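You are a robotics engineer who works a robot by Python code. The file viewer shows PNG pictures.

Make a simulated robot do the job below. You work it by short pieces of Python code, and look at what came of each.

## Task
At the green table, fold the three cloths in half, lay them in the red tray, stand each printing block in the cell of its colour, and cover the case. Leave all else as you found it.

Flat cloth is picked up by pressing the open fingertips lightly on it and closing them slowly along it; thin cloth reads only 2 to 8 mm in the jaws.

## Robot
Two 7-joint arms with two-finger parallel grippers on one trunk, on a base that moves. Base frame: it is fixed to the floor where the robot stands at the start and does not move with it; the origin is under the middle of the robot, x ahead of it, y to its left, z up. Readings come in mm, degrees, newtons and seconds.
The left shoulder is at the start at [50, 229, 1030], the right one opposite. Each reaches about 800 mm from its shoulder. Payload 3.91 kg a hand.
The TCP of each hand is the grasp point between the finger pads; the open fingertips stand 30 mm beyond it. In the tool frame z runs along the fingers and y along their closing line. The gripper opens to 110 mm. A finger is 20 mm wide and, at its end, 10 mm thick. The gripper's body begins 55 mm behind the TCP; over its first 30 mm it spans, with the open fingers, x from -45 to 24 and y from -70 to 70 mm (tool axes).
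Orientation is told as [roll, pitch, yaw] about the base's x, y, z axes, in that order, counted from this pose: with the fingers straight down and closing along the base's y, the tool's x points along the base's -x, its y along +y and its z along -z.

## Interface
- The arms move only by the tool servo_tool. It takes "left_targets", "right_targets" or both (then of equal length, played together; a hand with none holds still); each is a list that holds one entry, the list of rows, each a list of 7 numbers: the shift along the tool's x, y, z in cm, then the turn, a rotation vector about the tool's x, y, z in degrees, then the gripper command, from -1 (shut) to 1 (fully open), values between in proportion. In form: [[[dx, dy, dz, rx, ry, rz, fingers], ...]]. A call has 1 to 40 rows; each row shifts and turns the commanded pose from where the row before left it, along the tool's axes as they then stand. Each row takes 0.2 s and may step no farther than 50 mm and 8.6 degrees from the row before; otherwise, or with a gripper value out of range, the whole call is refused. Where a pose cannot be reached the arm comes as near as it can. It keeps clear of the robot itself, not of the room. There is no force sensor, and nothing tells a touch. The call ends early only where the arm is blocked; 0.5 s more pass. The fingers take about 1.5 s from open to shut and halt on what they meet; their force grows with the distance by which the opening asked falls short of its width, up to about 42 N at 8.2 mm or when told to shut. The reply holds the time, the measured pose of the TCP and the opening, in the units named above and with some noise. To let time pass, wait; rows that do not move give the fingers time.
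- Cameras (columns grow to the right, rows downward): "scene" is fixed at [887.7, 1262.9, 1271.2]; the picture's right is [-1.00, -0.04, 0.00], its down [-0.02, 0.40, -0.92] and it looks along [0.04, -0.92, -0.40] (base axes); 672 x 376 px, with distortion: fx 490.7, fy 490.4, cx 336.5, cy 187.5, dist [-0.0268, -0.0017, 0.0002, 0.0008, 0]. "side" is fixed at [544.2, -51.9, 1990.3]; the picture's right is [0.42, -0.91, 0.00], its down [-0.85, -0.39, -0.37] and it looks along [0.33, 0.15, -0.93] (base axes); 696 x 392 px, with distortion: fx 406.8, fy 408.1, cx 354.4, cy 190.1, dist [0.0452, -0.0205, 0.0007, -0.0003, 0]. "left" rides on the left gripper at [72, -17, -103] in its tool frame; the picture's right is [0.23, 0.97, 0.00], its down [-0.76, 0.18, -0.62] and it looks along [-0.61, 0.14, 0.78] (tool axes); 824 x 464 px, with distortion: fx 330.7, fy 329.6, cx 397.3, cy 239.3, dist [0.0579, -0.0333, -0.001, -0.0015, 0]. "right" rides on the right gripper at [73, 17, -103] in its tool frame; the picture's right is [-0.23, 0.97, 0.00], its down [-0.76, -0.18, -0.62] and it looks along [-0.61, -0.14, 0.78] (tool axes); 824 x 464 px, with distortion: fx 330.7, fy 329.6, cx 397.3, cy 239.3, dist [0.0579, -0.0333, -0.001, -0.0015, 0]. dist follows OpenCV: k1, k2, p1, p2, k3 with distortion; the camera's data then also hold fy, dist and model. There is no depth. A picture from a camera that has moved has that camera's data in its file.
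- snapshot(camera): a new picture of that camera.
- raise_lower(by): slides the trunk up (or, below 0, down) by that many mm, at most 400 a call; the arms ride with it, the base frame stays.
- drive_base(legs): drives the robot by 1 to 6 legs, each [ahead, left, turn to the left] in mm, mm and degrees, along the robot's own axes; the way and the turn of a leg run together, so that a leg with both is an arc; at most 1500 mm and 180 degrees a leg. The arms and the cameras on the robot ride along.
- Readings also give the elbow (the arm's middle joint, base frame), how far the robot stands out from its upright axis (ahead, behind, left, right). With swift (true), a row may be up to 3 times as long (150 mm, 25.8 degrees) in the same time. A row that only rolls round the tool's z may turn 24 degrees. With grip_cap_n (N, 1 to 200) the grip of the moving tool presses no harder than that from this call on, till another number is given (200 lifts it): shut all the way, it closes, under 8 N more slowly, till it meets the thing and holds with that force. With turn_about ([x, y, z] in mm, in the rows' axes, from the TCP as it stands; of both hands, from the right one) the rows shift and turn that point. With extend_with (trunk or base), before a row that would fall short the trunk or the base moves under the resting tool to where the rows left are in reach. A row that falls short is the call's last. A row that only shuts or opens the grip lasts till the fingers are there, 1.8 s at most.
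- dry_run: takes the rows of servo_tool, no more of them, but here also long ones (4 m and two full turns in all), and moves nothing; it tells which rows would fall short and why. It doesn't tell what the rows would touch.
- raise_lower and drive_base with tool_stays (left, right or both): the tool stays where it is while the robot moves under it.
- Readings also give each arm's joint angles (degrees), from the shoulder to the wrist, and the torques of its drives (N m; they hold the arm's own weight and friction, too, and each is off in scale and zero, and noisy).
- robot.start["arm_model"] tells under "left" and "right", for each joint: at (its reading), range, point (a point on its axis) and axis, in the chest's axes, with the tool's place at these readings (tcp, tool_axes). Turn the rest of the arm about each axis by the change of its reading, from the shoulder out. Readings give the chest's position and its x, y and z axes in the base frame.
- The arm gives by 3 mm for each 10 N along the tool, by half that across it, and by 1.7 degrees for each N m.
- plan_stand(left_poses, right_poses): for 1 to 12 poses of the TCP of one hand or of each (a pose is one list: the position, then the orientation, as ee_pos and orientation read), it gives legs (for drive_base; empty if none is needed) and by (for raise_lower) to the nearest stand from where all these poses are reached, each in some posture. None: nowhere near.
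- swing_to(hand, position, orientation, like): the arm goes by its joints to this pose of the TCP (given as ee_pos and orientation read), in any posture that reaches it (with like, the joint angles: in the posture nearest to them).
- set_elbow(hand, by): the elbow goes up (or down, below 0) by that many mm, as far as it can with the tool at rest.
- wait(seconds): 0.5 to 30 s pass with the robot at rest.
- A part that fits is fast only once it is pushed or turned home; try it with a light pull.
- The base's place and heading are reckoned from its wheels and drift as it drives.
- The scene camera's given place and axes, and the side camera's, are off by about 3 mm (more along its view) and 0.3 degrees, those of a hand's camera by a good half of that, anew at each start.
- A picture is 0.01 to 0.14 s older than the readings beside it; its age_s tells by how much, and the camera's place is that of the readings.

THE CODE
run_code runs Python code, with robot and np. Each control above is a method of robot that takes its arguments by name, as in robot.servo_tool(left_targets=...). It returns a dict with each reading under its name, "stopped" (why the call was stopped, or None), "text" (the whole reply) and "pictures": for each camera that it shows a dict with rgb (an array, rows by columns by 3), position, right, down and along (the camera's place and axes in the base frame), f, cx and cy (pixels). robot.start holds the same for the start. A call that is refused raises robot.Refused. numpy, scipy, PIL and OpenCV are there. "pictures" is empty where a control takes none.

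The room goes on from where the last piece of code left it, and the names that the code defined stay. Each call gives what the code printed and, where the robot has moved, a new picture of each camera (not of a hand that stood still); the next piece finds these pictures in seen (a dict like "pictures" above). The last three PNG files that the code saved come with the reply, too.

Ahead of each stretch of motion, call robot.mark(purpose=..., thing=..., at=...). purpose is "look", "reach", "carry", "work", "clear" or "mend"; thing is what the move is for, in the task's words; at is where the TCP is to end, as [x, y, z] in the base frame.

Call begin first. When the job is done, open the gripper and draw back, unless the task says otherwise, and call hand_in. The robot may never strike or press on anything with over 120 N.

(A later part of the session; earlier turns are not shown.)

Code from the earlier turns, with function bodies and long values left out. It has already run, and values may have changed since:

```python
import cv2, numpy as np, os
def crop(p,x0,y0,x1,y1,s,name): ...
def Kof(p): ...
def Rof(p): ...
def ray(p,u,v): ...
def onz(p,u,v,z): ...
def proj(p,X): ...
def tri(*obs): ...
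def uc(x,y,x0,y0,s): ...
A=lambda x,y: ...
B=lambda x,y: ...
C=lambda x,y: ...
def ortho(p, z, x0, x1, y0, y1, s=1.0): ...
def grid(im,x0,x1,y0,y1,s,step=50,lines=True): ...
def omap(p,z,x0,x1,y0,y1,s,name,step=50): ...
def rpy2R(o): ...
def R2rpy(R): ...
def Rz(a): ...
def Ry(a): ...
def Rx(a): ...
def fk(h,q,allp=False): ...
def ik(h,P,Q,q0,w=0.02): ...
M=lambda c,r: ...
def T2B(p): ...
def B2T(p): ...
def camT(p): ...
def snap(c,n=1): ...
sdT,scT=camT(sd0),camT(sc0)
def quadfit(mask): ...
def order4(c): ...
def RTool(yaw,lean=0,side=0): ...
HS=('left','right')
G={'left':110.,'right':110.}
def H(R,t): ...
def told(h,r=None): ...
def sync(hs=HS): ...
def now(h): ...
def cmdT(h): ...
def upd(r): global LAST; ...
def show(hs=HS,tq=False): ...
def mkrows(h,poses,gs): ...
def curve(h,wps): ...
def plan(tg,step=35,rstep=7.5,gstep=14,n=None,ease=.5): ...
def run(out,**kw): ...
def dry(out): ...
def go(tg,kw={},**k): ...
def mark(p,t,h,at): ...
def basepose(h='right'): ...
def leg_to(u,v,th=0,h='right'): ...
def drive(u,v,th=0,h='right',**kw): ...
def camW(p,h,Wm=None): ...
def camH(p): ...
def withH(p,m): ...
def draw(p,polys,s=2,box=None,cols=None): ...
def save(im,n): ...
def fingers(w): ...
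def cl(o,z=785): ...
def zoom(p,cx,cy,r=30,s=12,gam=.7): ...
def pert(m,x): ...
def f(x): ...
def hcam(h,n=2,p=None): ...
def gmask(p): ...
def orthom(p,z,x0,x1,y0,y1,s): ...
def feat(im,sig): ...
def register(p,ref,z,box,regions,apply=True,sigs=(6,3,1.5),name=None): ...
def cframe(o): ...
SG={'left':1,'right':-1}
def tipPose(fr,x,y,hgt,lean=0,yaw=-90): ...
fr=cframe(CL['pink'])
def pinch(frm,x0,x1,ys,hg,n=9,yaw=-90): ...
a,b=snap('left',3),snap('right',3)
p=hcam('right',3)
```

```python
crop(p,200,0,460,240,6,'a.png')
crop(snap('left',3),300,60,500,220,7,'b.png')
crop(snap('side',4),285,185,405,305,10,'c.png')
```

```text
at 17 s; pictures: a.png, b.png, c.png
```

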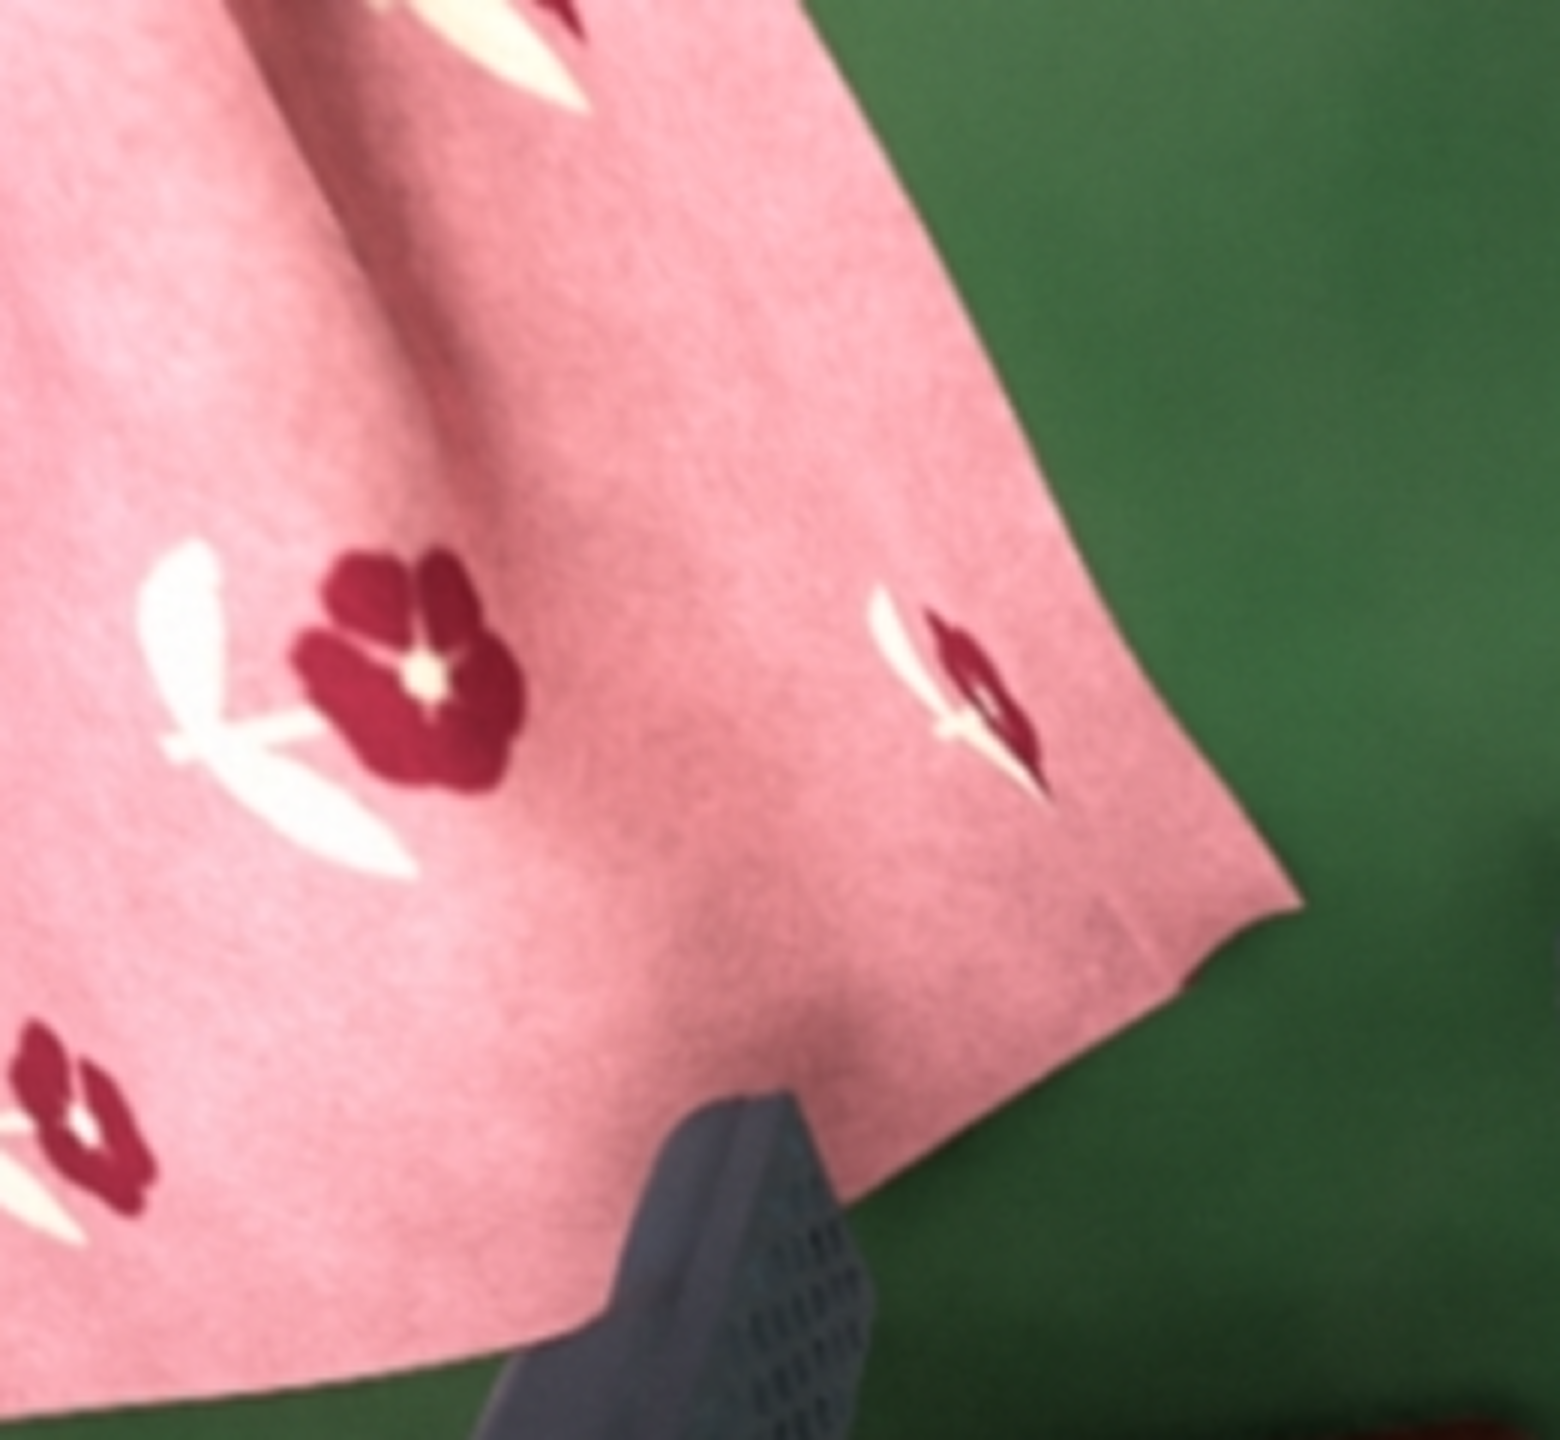

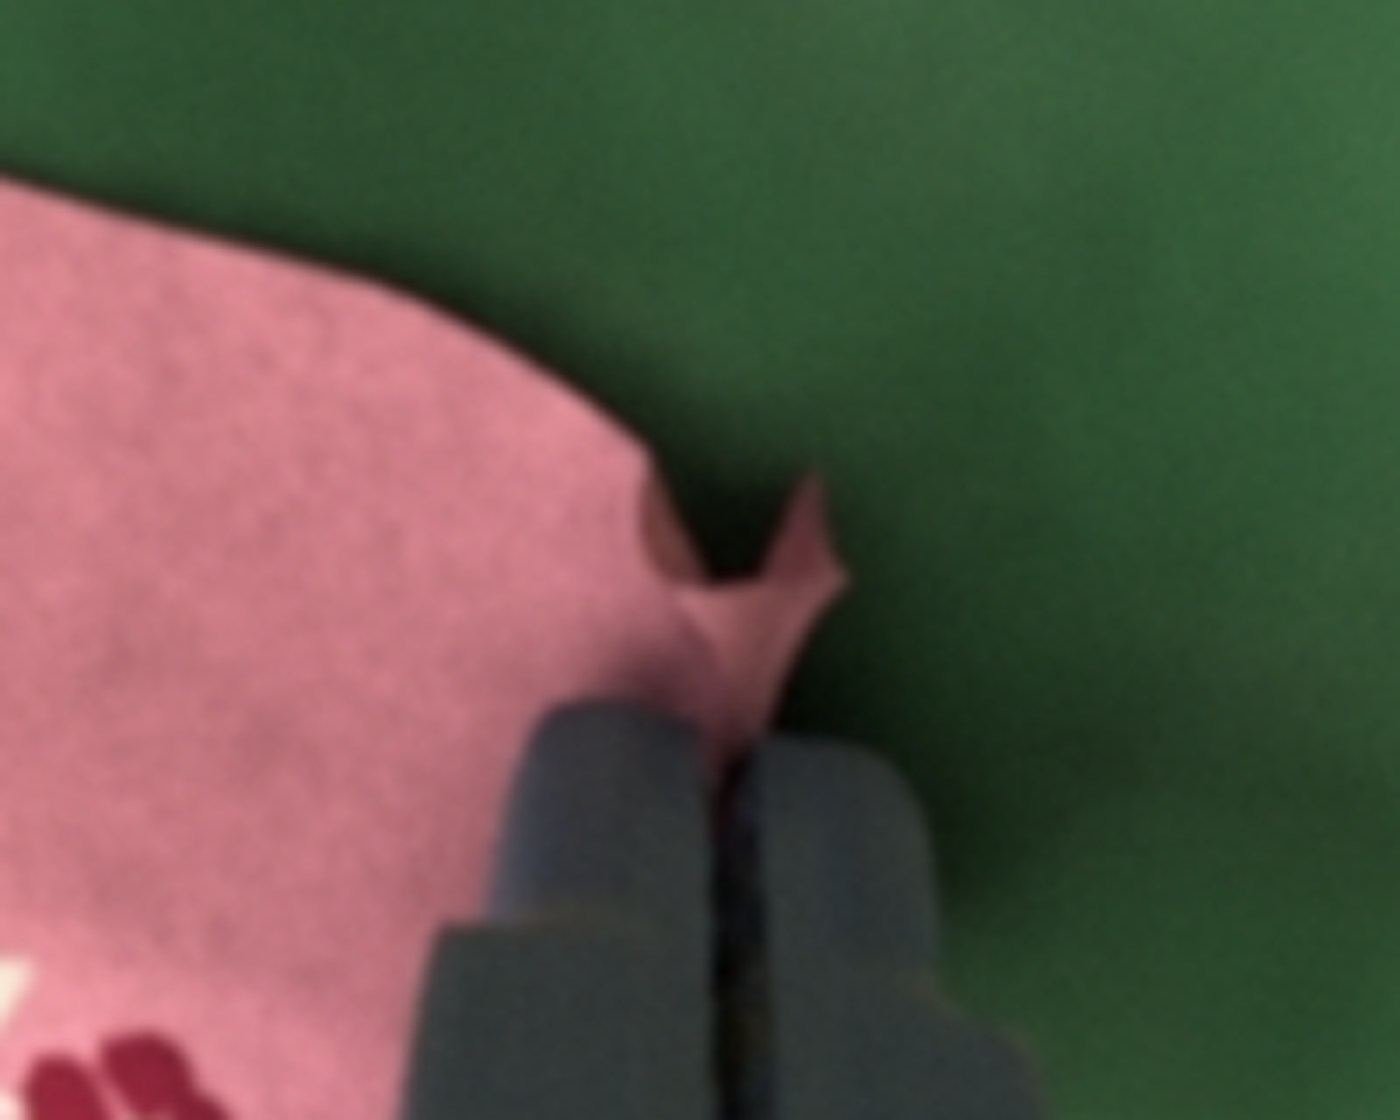

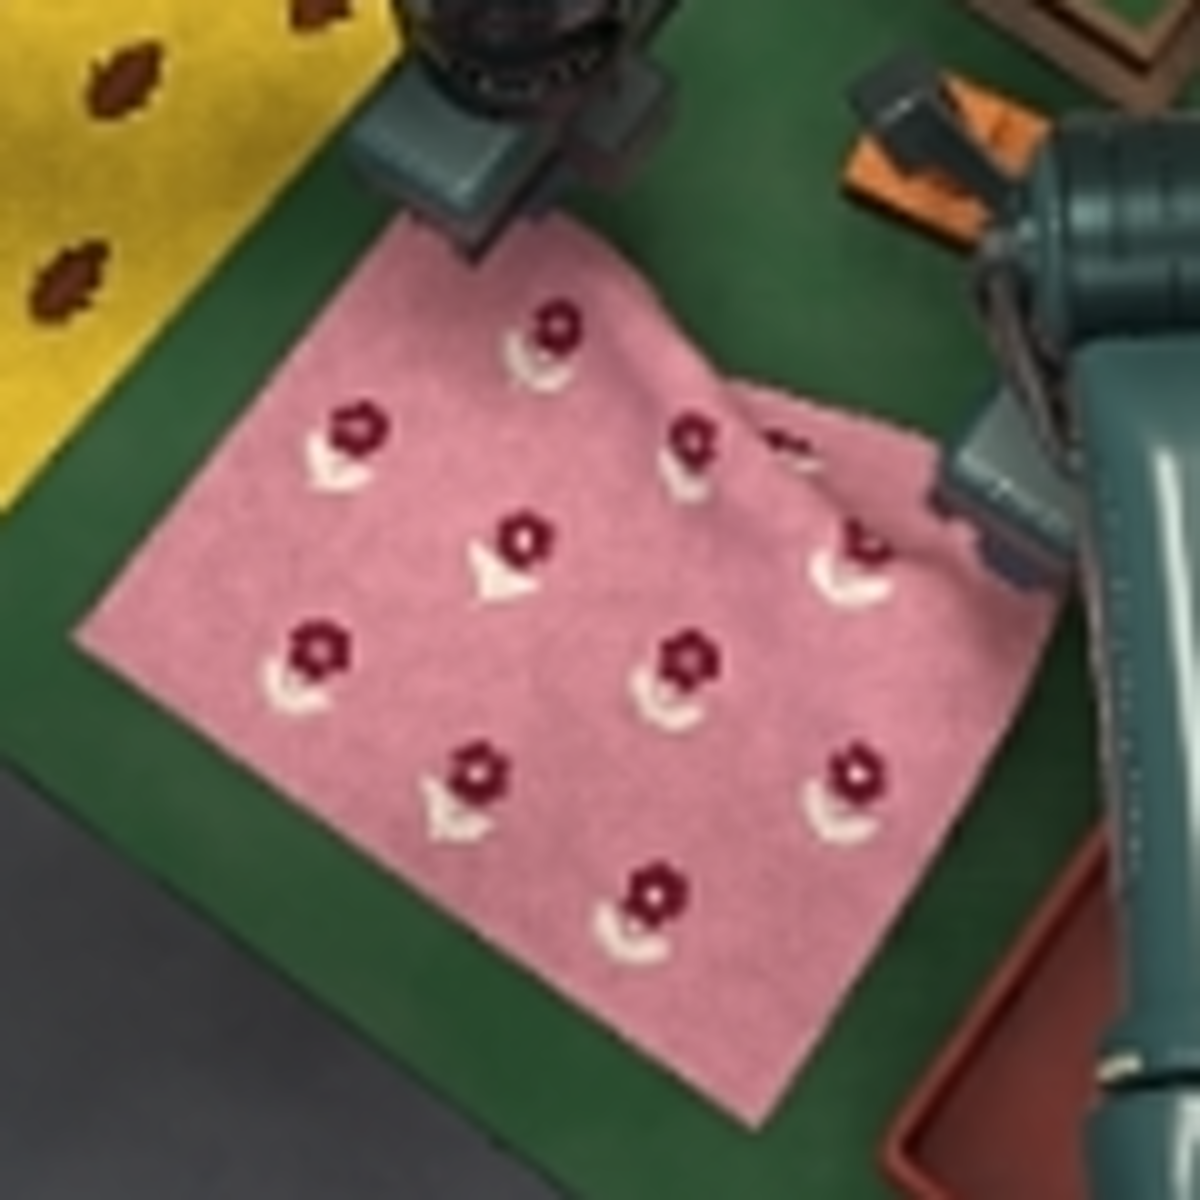

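```python
pw=camW(p,'right');Cc=lambda x,y:uc(x,y,300,110,8);Cr=lambda x,y:uc(x,y,200,0,6)
print('flower',tri((pw,*Cr(987,700)),(scT,*Cc(470,470))))
print('corner',tri((pw,*Cr(1305,905)),(scT,*Cc(420,442))))
print('kink',tri((pw,*Cr(1180,990)),(scT,*Cc(452,427))))
print('row2 flower',tri((pw,*Cr(427,678)),(scT,*Cc(583,428))))
print('row3 flower',tri((pw,*Cr(83,1125)),(scT,*Cc(740,455))))
print('near corner',tri((pw,110,250),(scT,*Cc(1041,470))))
crop(snap('scene',6),340,152,392,190,26,'a.png')
print(sorted(os.listdir('pics'))[-12:])
```

```text
flower (array([859.4, 182.2, 786.9]), [0.0, 0.0])
corner (array([882.4, 158.3, 786.2]), [0.4, 0.4])
kink (array([870.9, 155.5, 792. ]), [0.4, 0.4])
row2 flower (array([820.9, 197.5, 809.8]), [2.9, 2.9])
row3 flower (array([768.9, 163.8, 794.2]), [0.6, 0.6])
near corner (array([669.4, 129.7, 785.2]), [0.5, 0.5])
['063_scene.json', '063_scene.png', '064_scene.json', '064_scene.png', '065_scene.json', '065_scene.png', '066_scene.json', '066_scene.png', '067_scene.json', '067_scene.png', '068_scene.json', '068_scene.png']
at 17 s; pictures: a.png
```

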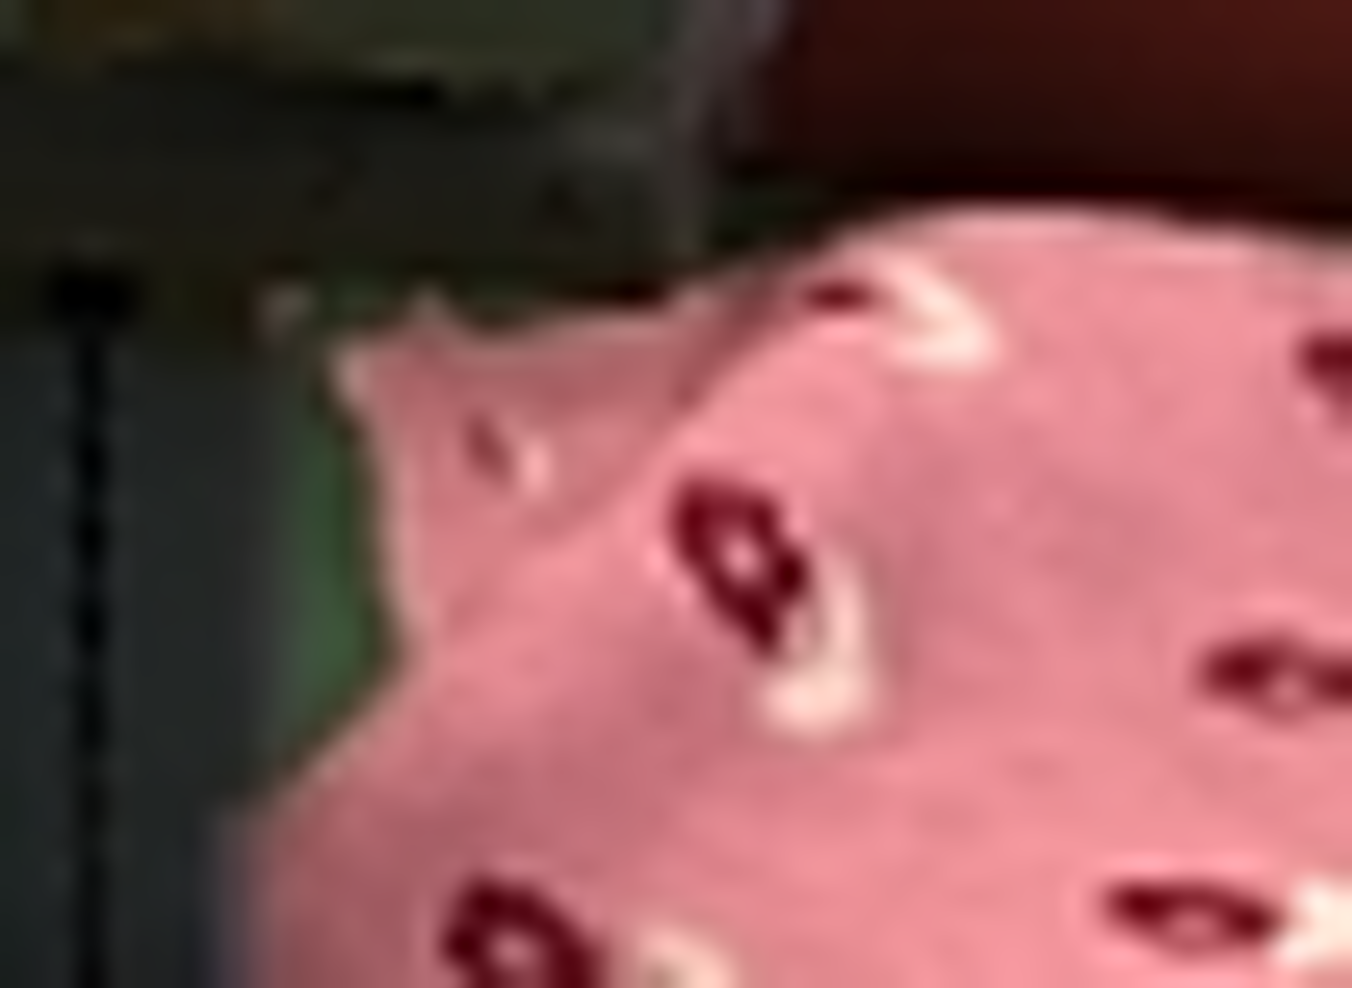

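```python
fr2=(np.array([847.,178.2]),16.)
pl=plan({'right':[(*tipPose(fr2,0,0,22),50),(*tipPose(fr2,0,0,-1),50)]},step=12,rstep=6);dry(pl)
mark('mend','pink cloth','right',tipPose(fr2,0,0,0)[0])
run(pl);show(tq=True)
crop(snap('right',2),250,20,550,260,5,'a.png')
```

```text
6 rows: every row is in reach
left T [860.6 354.1 823.3] rpy [  0.1   0.  -88.9] lag [-0.3  1.   0.3] w 1.8 q [ 80.9  -2.2 -91.   55.3  82.8 -84.2 -30.8] elb [ 687.  596. 1045.] ('tq', [15.61, -1.62, 4.21, 0.93, -0.08, -0.28, 0.39])
right T [846.9 178.7 816.9] rpy [ -0.3  -0.2 -73.9] lag [-0.1  0.5  2.9] w 48.1 q [  76.1   41.3  -84.8   85.6 -100.1   85.6  -61.6] elb [ 622.  -15. 1036.] ('tq', [9.33, -0.02, 3.87, 0.33, -0.17, -0.33, 0.04])
t 19.1 chest [ 330.   402.5 1093. ]
at 19 s; pictures: scene, right, side, a.png
```

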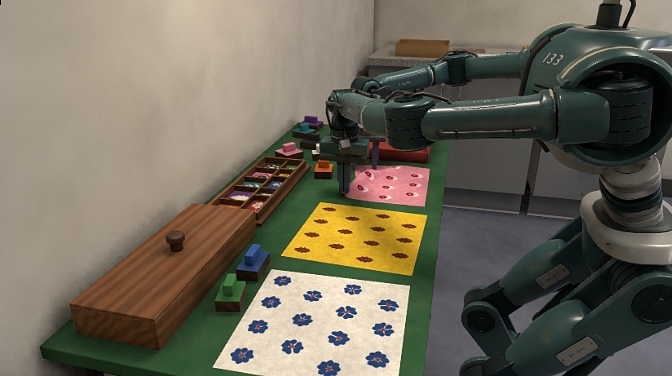

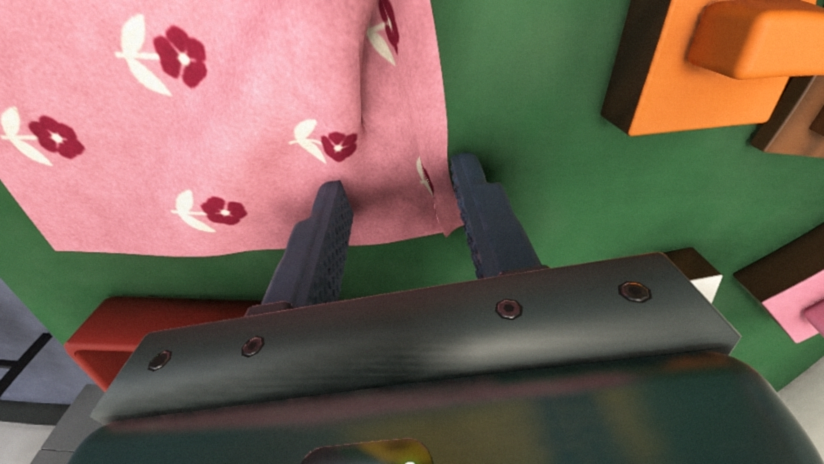

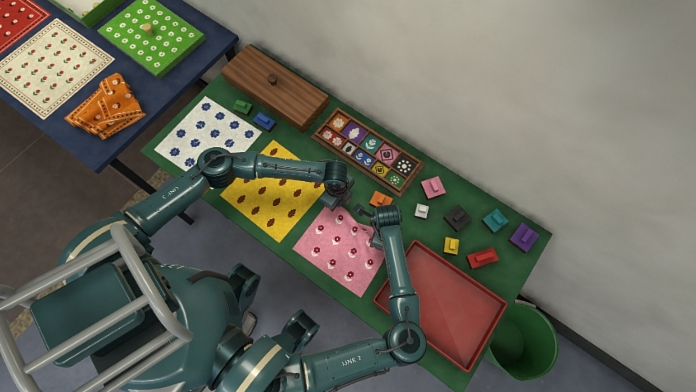

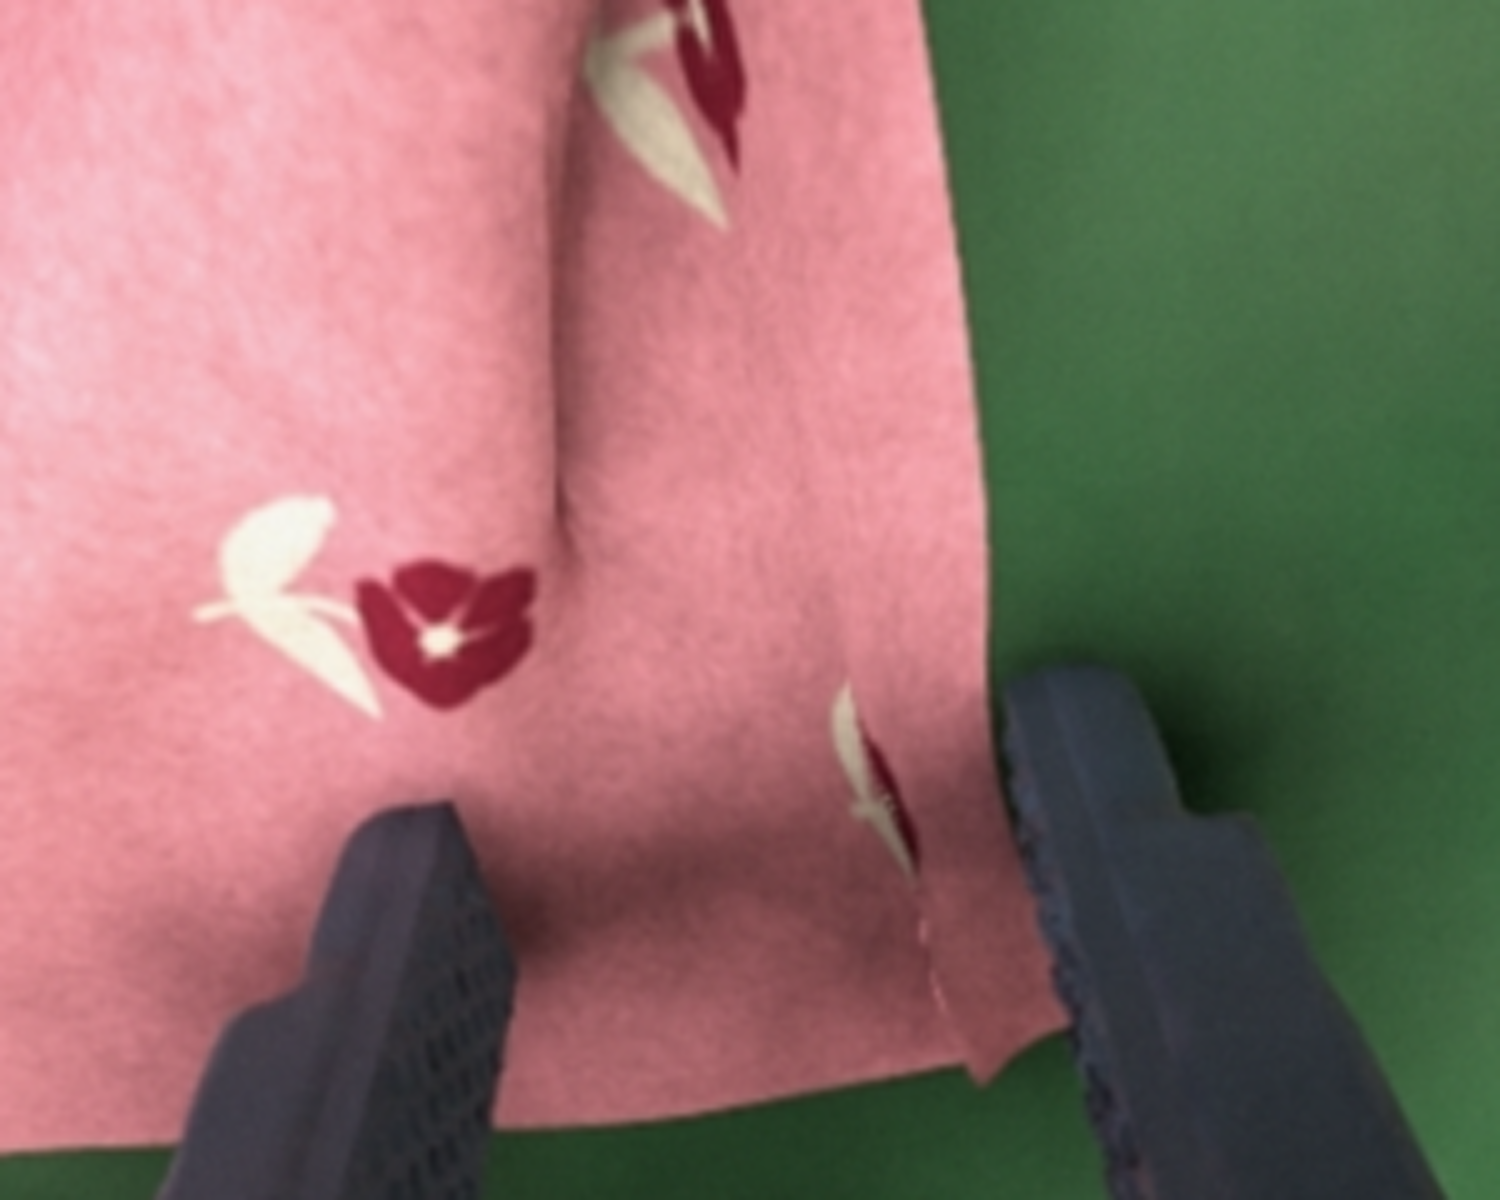

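```python
def closing(tg,n=10):
    """tg: hand -> end pose (pos,R); fingers close evenly while the hand glides there"""
    out={}
    for h,(p1,R1) in tg.items():
        c=cmdT(h);ts=np.r_[np.arange(1,n+1)/n,1];rows,end=mkrows(h,[H(R1,c[:3,3]+(p1-c[:3,3])*t) for t in ts],G[h]*(1-ts));out[h]=(rows,end,0.)
    return run(out)
closing({'right':tipPose(fr2,0,0,-1)},11);show(('right',),tq=True)
crop(snap('right',2),250,20,550,260,5,'a.png')
```

```text
right T [847.6 179.2 816.9] rpy [  0.    0.2 -73.6] lag [0.6 1.  2.9] w 1.8 q [  76.    41.5  -84.6   85.6 -100.    85.1  -62. ] elb [ 621.  -16. 1035.] ('tq', [9.05, 1.78, 4.26, 0.16, -0.52, -0.09, 0.05])
t 24.2 chest [ 330.   402.6 1092.9]
at 24 s; pictures: scene, right, side, a.png
```

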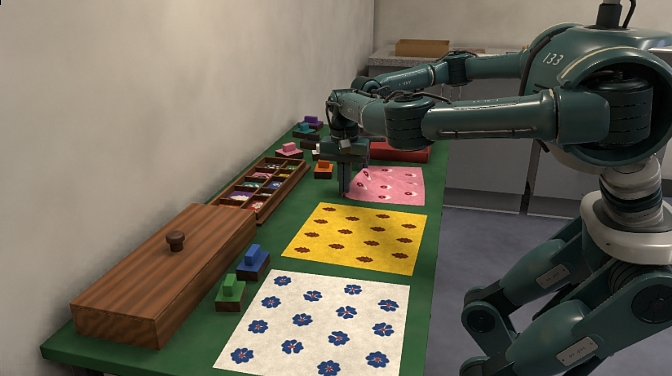

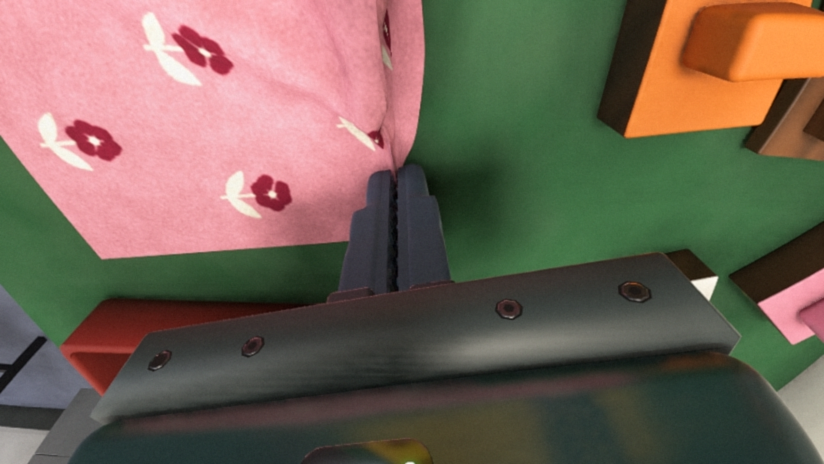

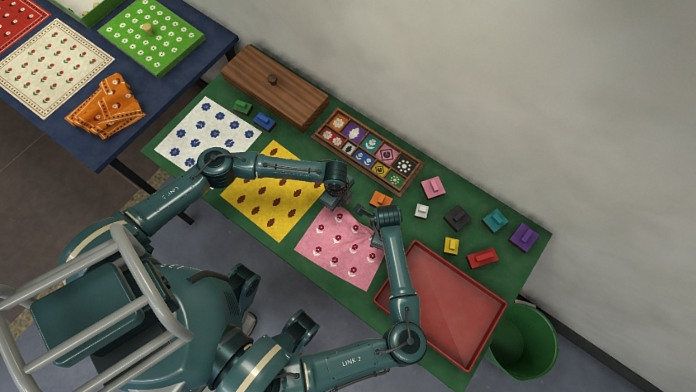

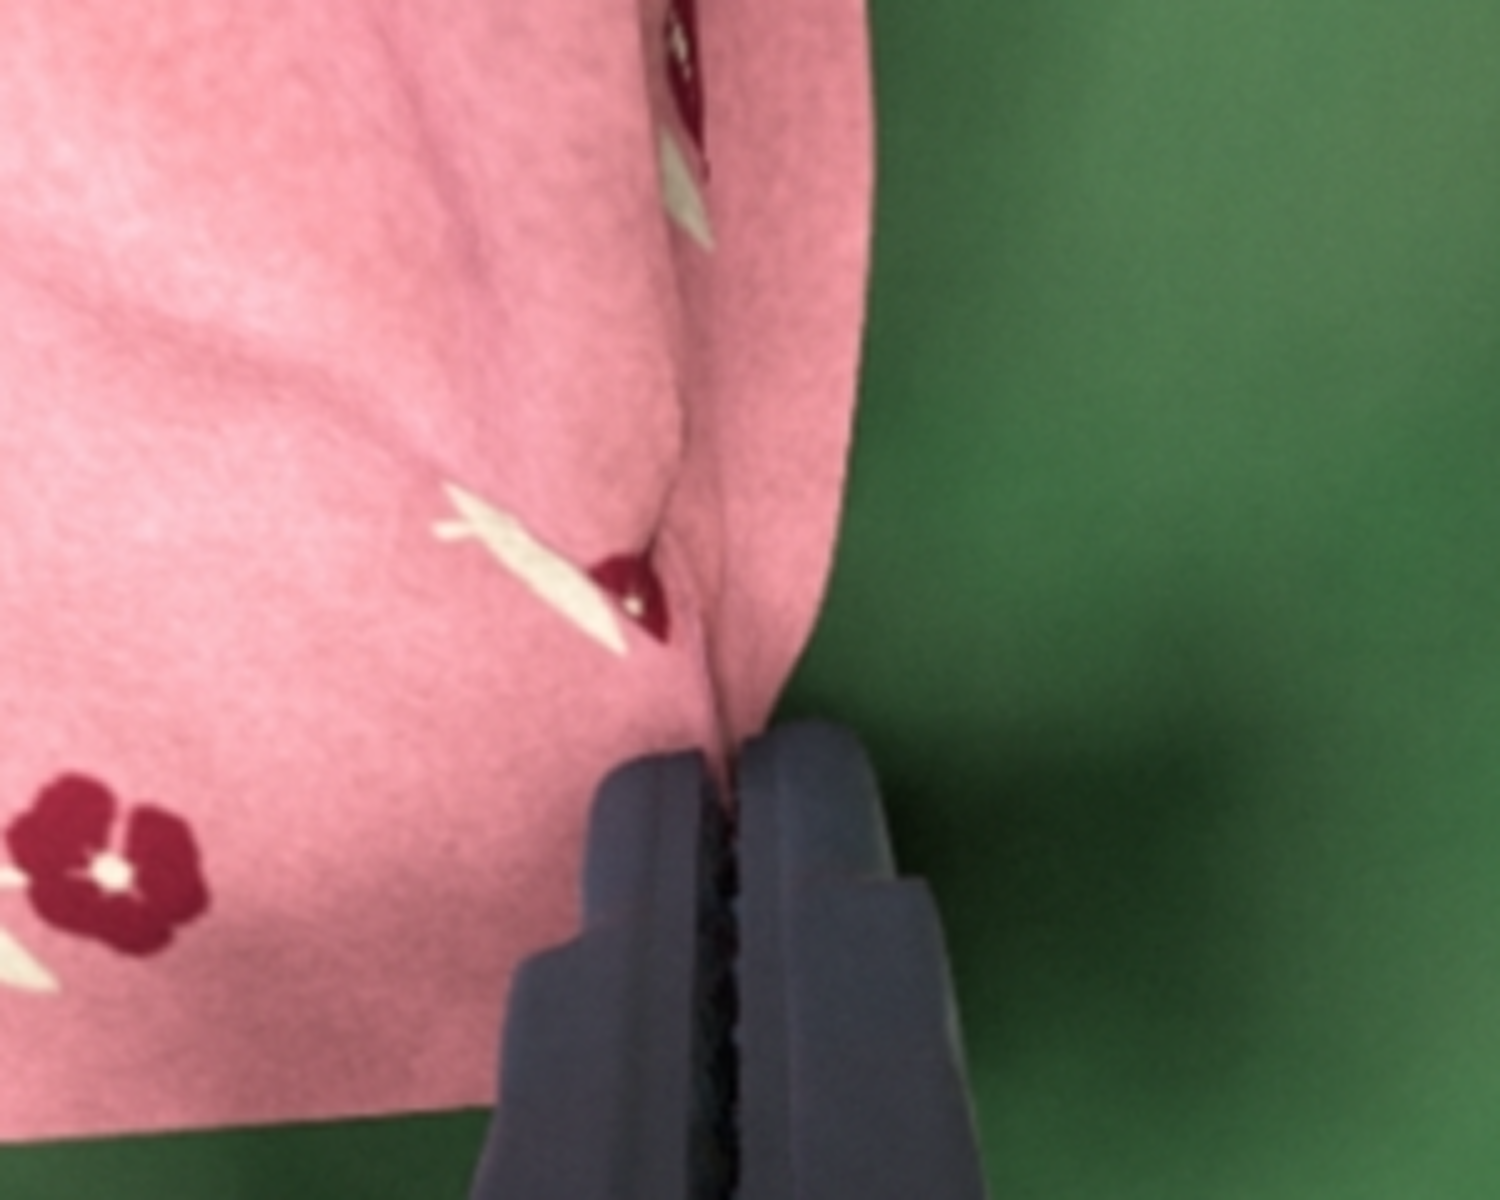

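```python
def sidemap(v0,v1,name='a.png',z=785,u0=620,u1=940,s=3.5,n=3):
    p=camT(snap('side',n));omap(p,z,u0,u1,v0,v1,s,name,20);return p
sidemap(90,420)
```

```text
at 24 s; pictures: a.png
```

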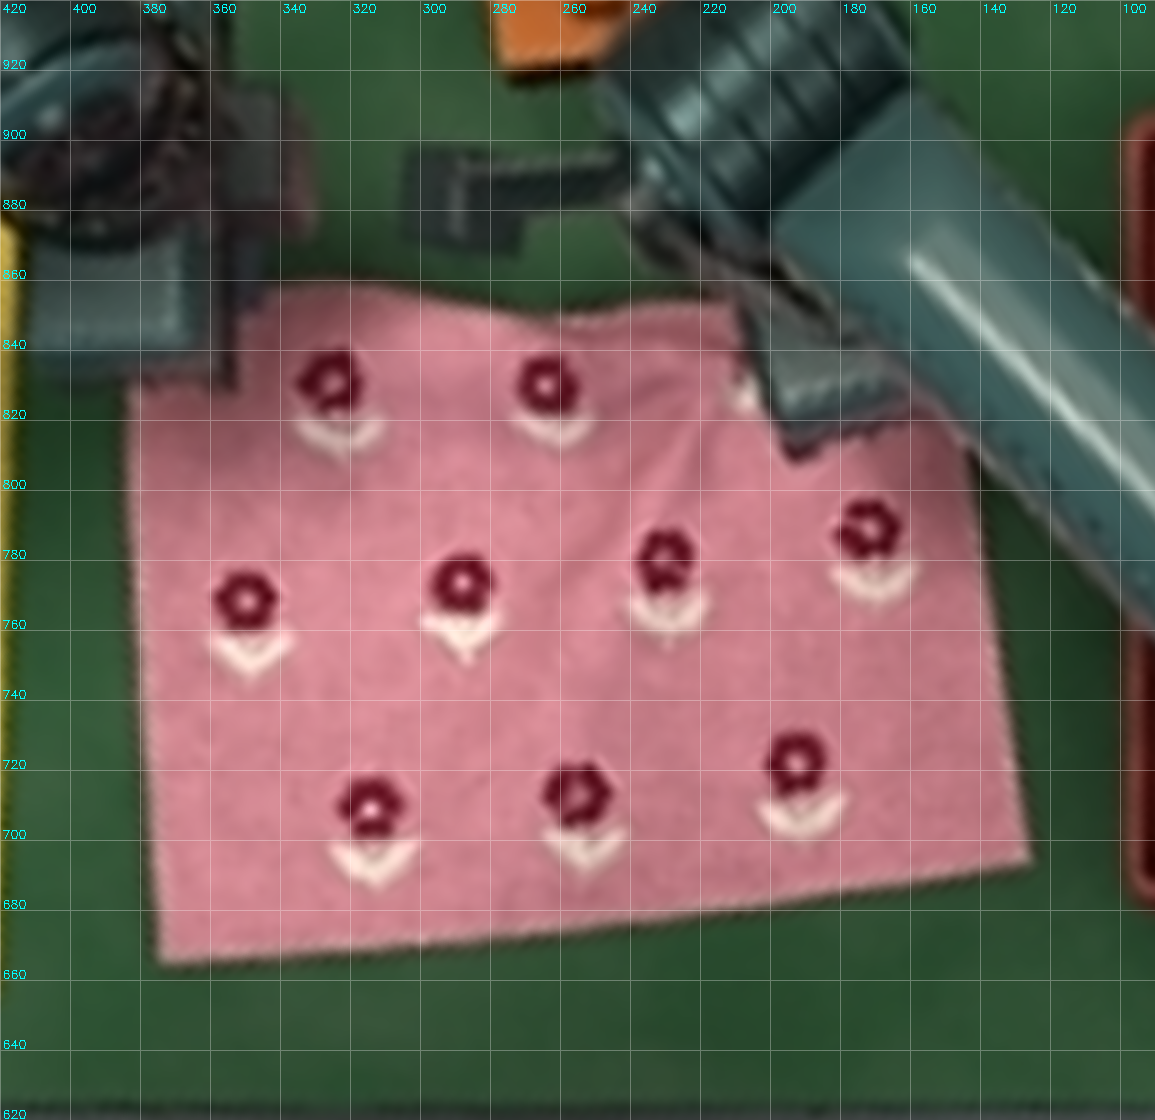

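```python
fr3=(np.array([801.3,263.1]),6.)
mark('work','pink cloth','right',tipPose(fr3,-50,-93,8,25)[0])
go({'left':[(*tipPose(fr3,62,88,32,2),0),(*tipPose(fr3,30,93,62,8),0)],'right':[(*tipPose(fr3,33,-90,26,2,-86),0),(*tipPose(fr3,8,-94,55,8),0)]},step=14);show()
crop(snap('scene',2),300,110,450,220,8,'c.png');crop(snap('right',2),200,0,550,260,4,'a.png');crop(snap('side',3),285,185,405,305,9,'b.png')
```

```text
left T [817.4 359.  877.7] rpy [  8.   -0.1 -84.1] lag [0.1 0.7 1. ] w 1.8 q [ 87.5   5.9 -91.9  80.1  80.  -86.1  -9.1] elb [ 691.  640. 1080.] 
right T [815.2 170.9 870. ] rpy [  7.7   0.1 -83.9] lag [0.3 0.9 0.3] w 1.8 q [  79.7   51.3  -82.8  103.3 -101.9   85.1  -44.1] elb [ 588.  -56. 1057.] 
t 26.0 chest [ 330.3  402.3 1092.1]
at 26 s; pictures: scene, right, left, side, c.png, a.png, b.png
```

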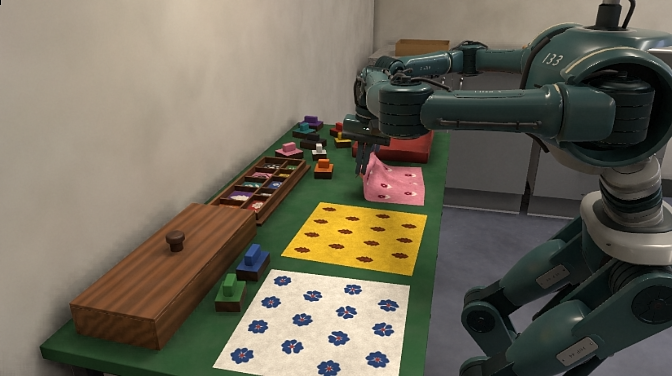

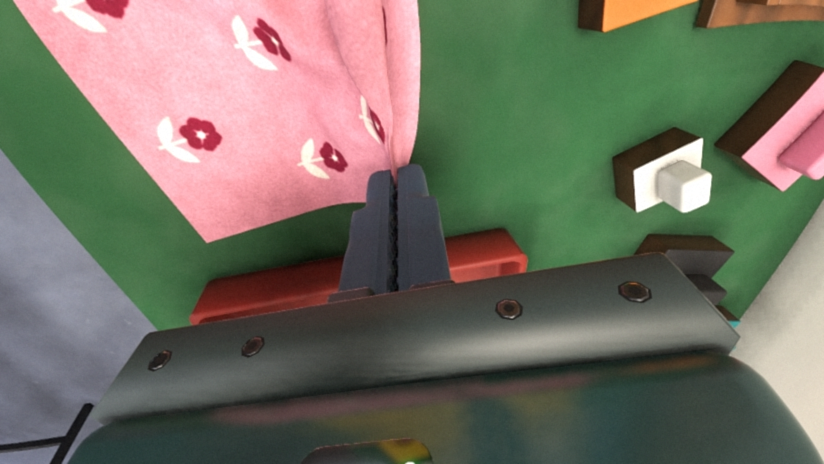

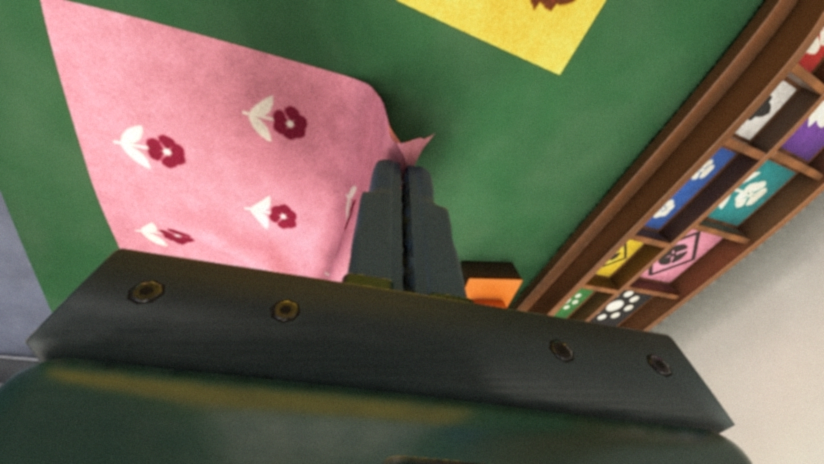

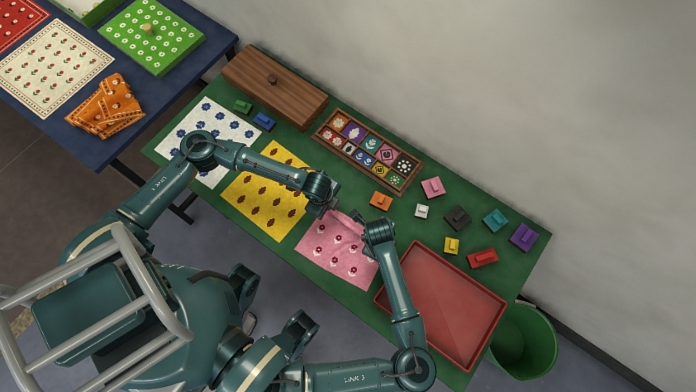

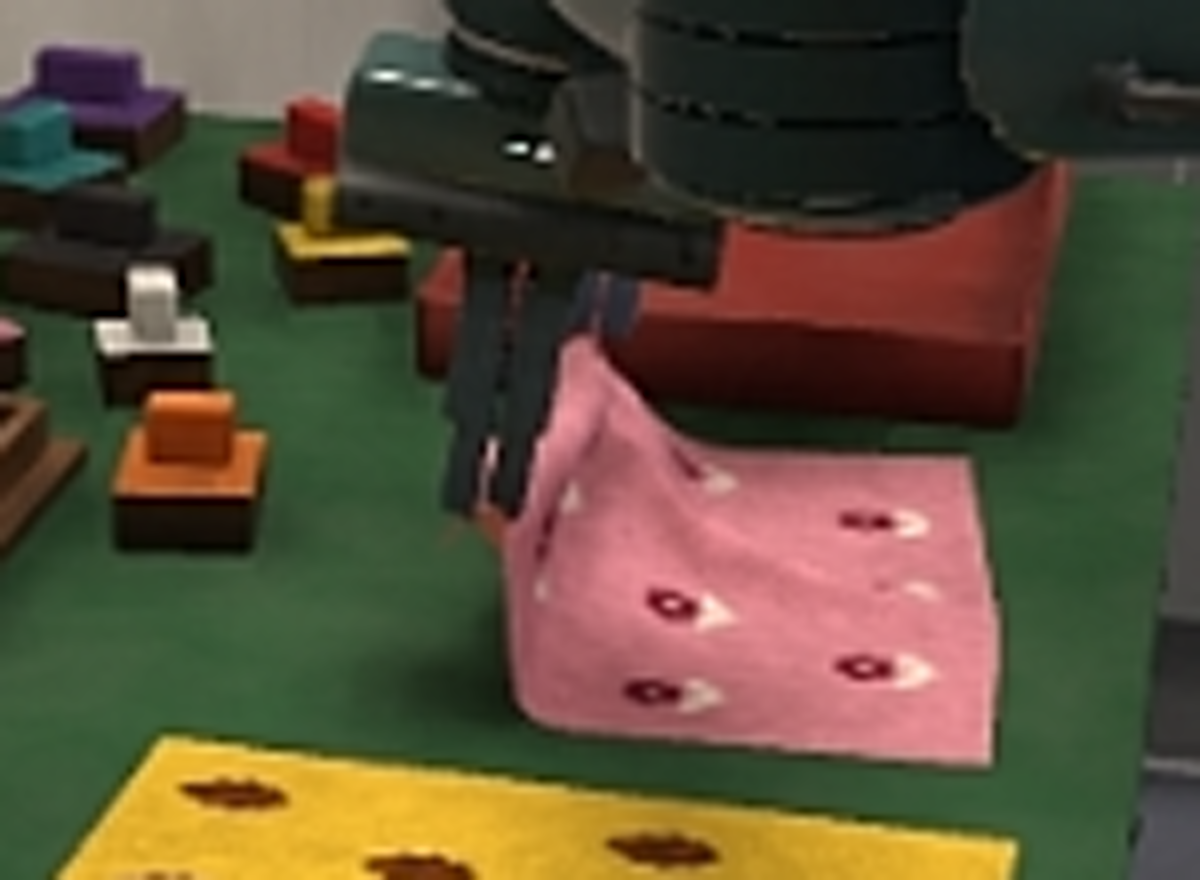

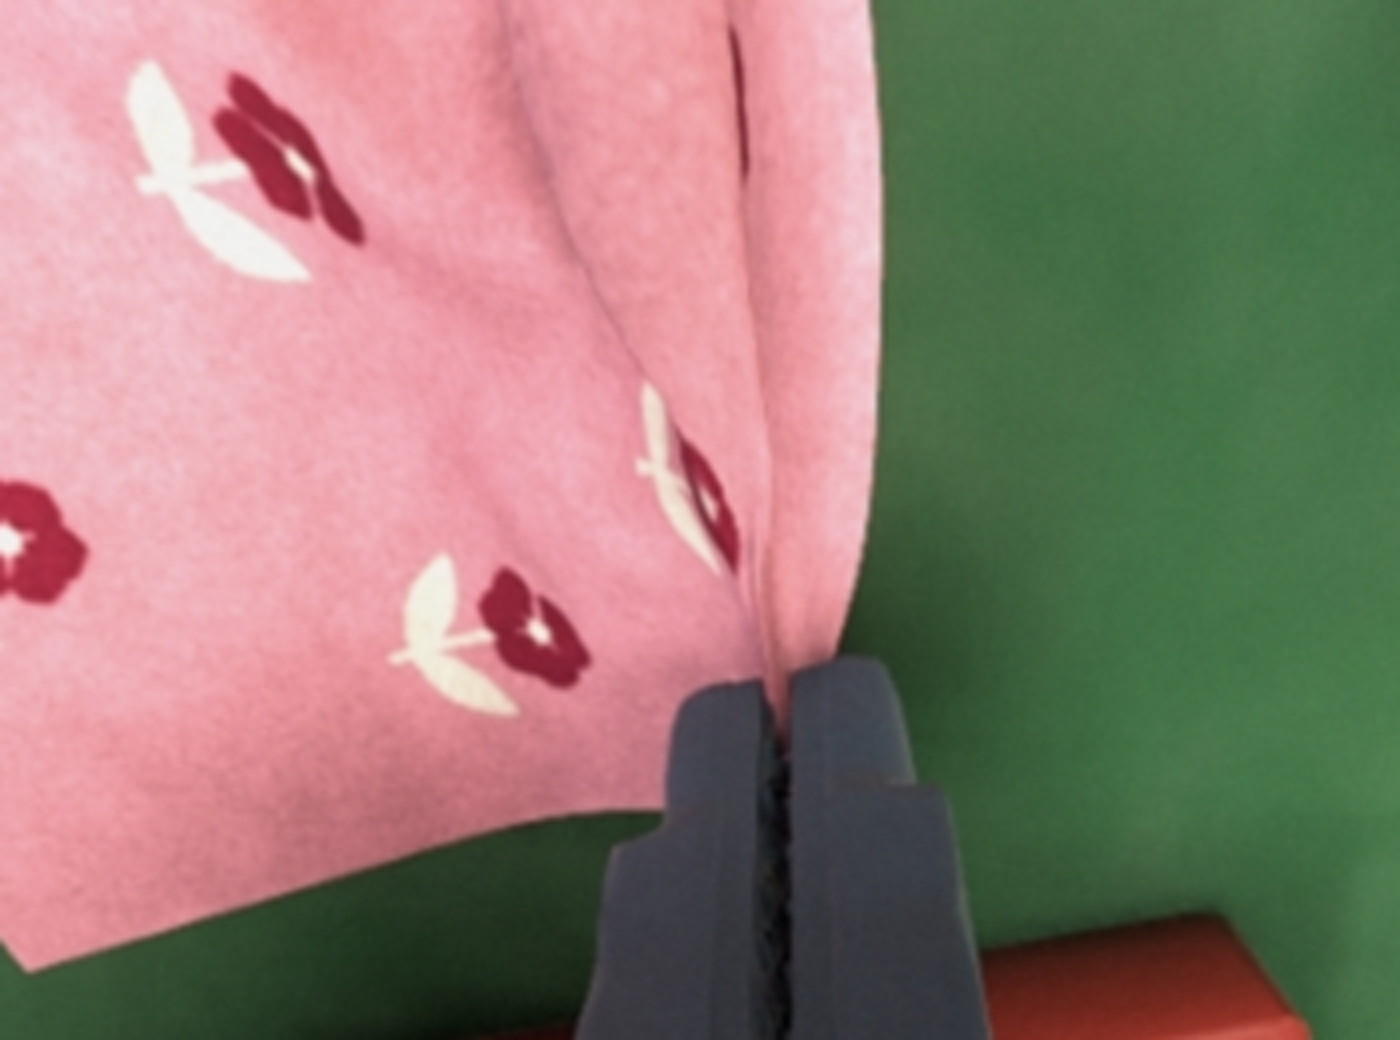

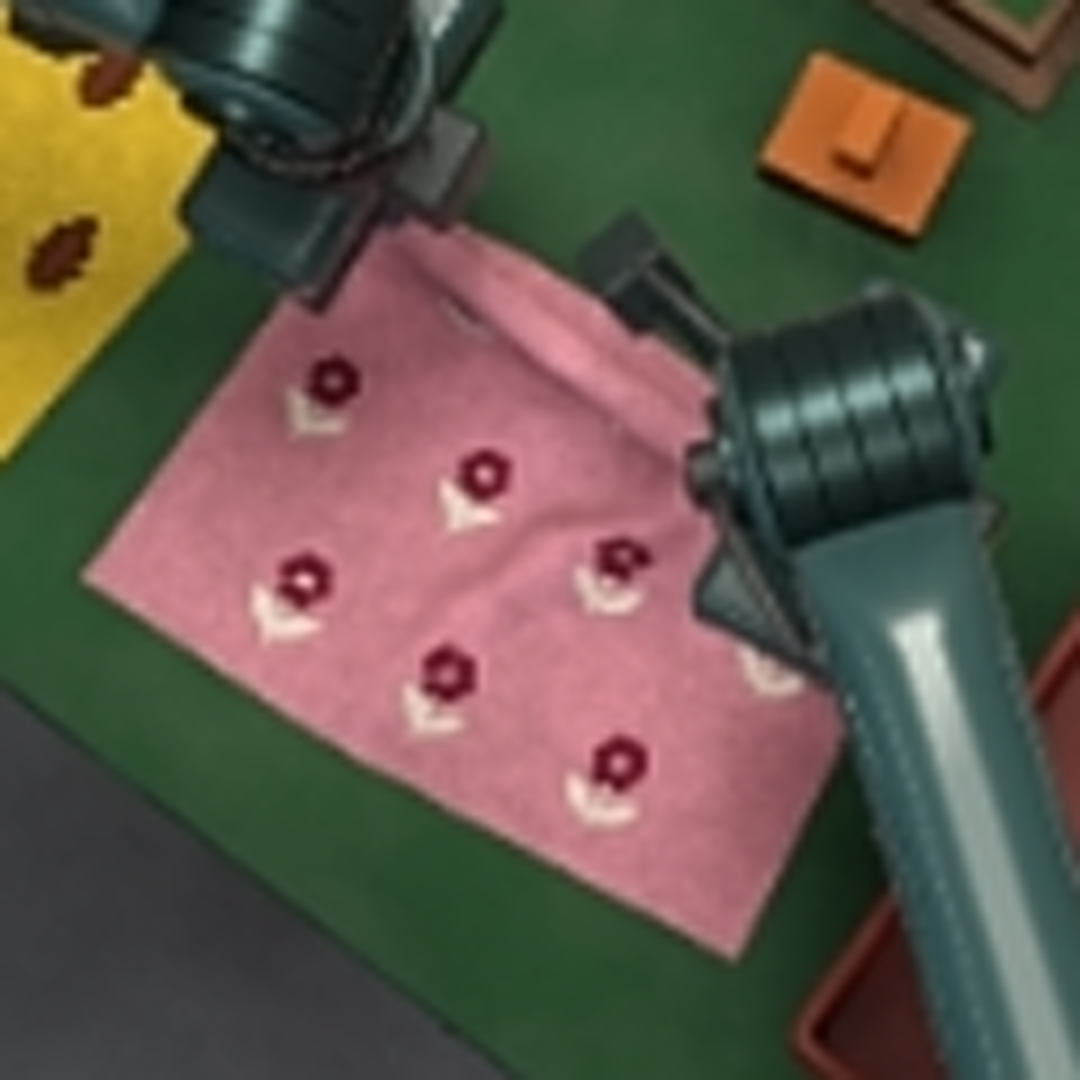

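```python
nl=onz(sdT,*uc(83,577,285,185,9),785)[:2];nr=onz(sdT,*uc(735,962,285,185,9),785)[:2];print(nl,nr)
fl_=(nl+Rz(4)[:2,:2]@[125,-125],4.);fr_=(nr+Rz(9)[:2,:2]@[125,125],9.)
pl=plan({'left':[(*tipPose(fl_,-25,98,56,18),0),(*tipPose(fl_,-60,98,34,27),0),(*tipPose(fl_,-72,98,16,32),0)],
         'right':[(*tipPose(fr_,-14,-95,42,18),0),(*tipPose(fr_,-32,-95,28,27),0),(*tipPose(fr_,-40,-95,16,32),0)]},step=14,rstep=4);dry(pl)
run(pl);show()
crop(snap('scene',2),300,110,450,220,8,'c.png');crop(snap('left',2),100,0,550,260,3,'a.png');crop(snap('right',2),100,0,550,260,3,'b.png')
```

```text
[666.8 373.5] [693.4 124.8]
11 rows: every row is in reach
left T [705.9 349.3 827.1] rpy [ 32.1   0.1 -86. ] lag [0.2 0.1 0.6] w 1.8 q [  85.8    2.  -106.7  110.9   51.   -90.6   28.4] elb [ 690.  621. 1065.] 
right T [757.2 165.7 826.1] rpy [ 32.1  -0.1 -80.8] lag [ 0.3  0.5 -0.3] w 1.8 q [  66.4   67.8  -86.7  129.6 -137.3   64.3  -27.4] elb [ 508. -106. 1038.] 
t 28.9 chest [ 330.2  402.2 1091.6]
at 29 s; pictures: scene, right, left, side, c.png, a.png, b.png
```

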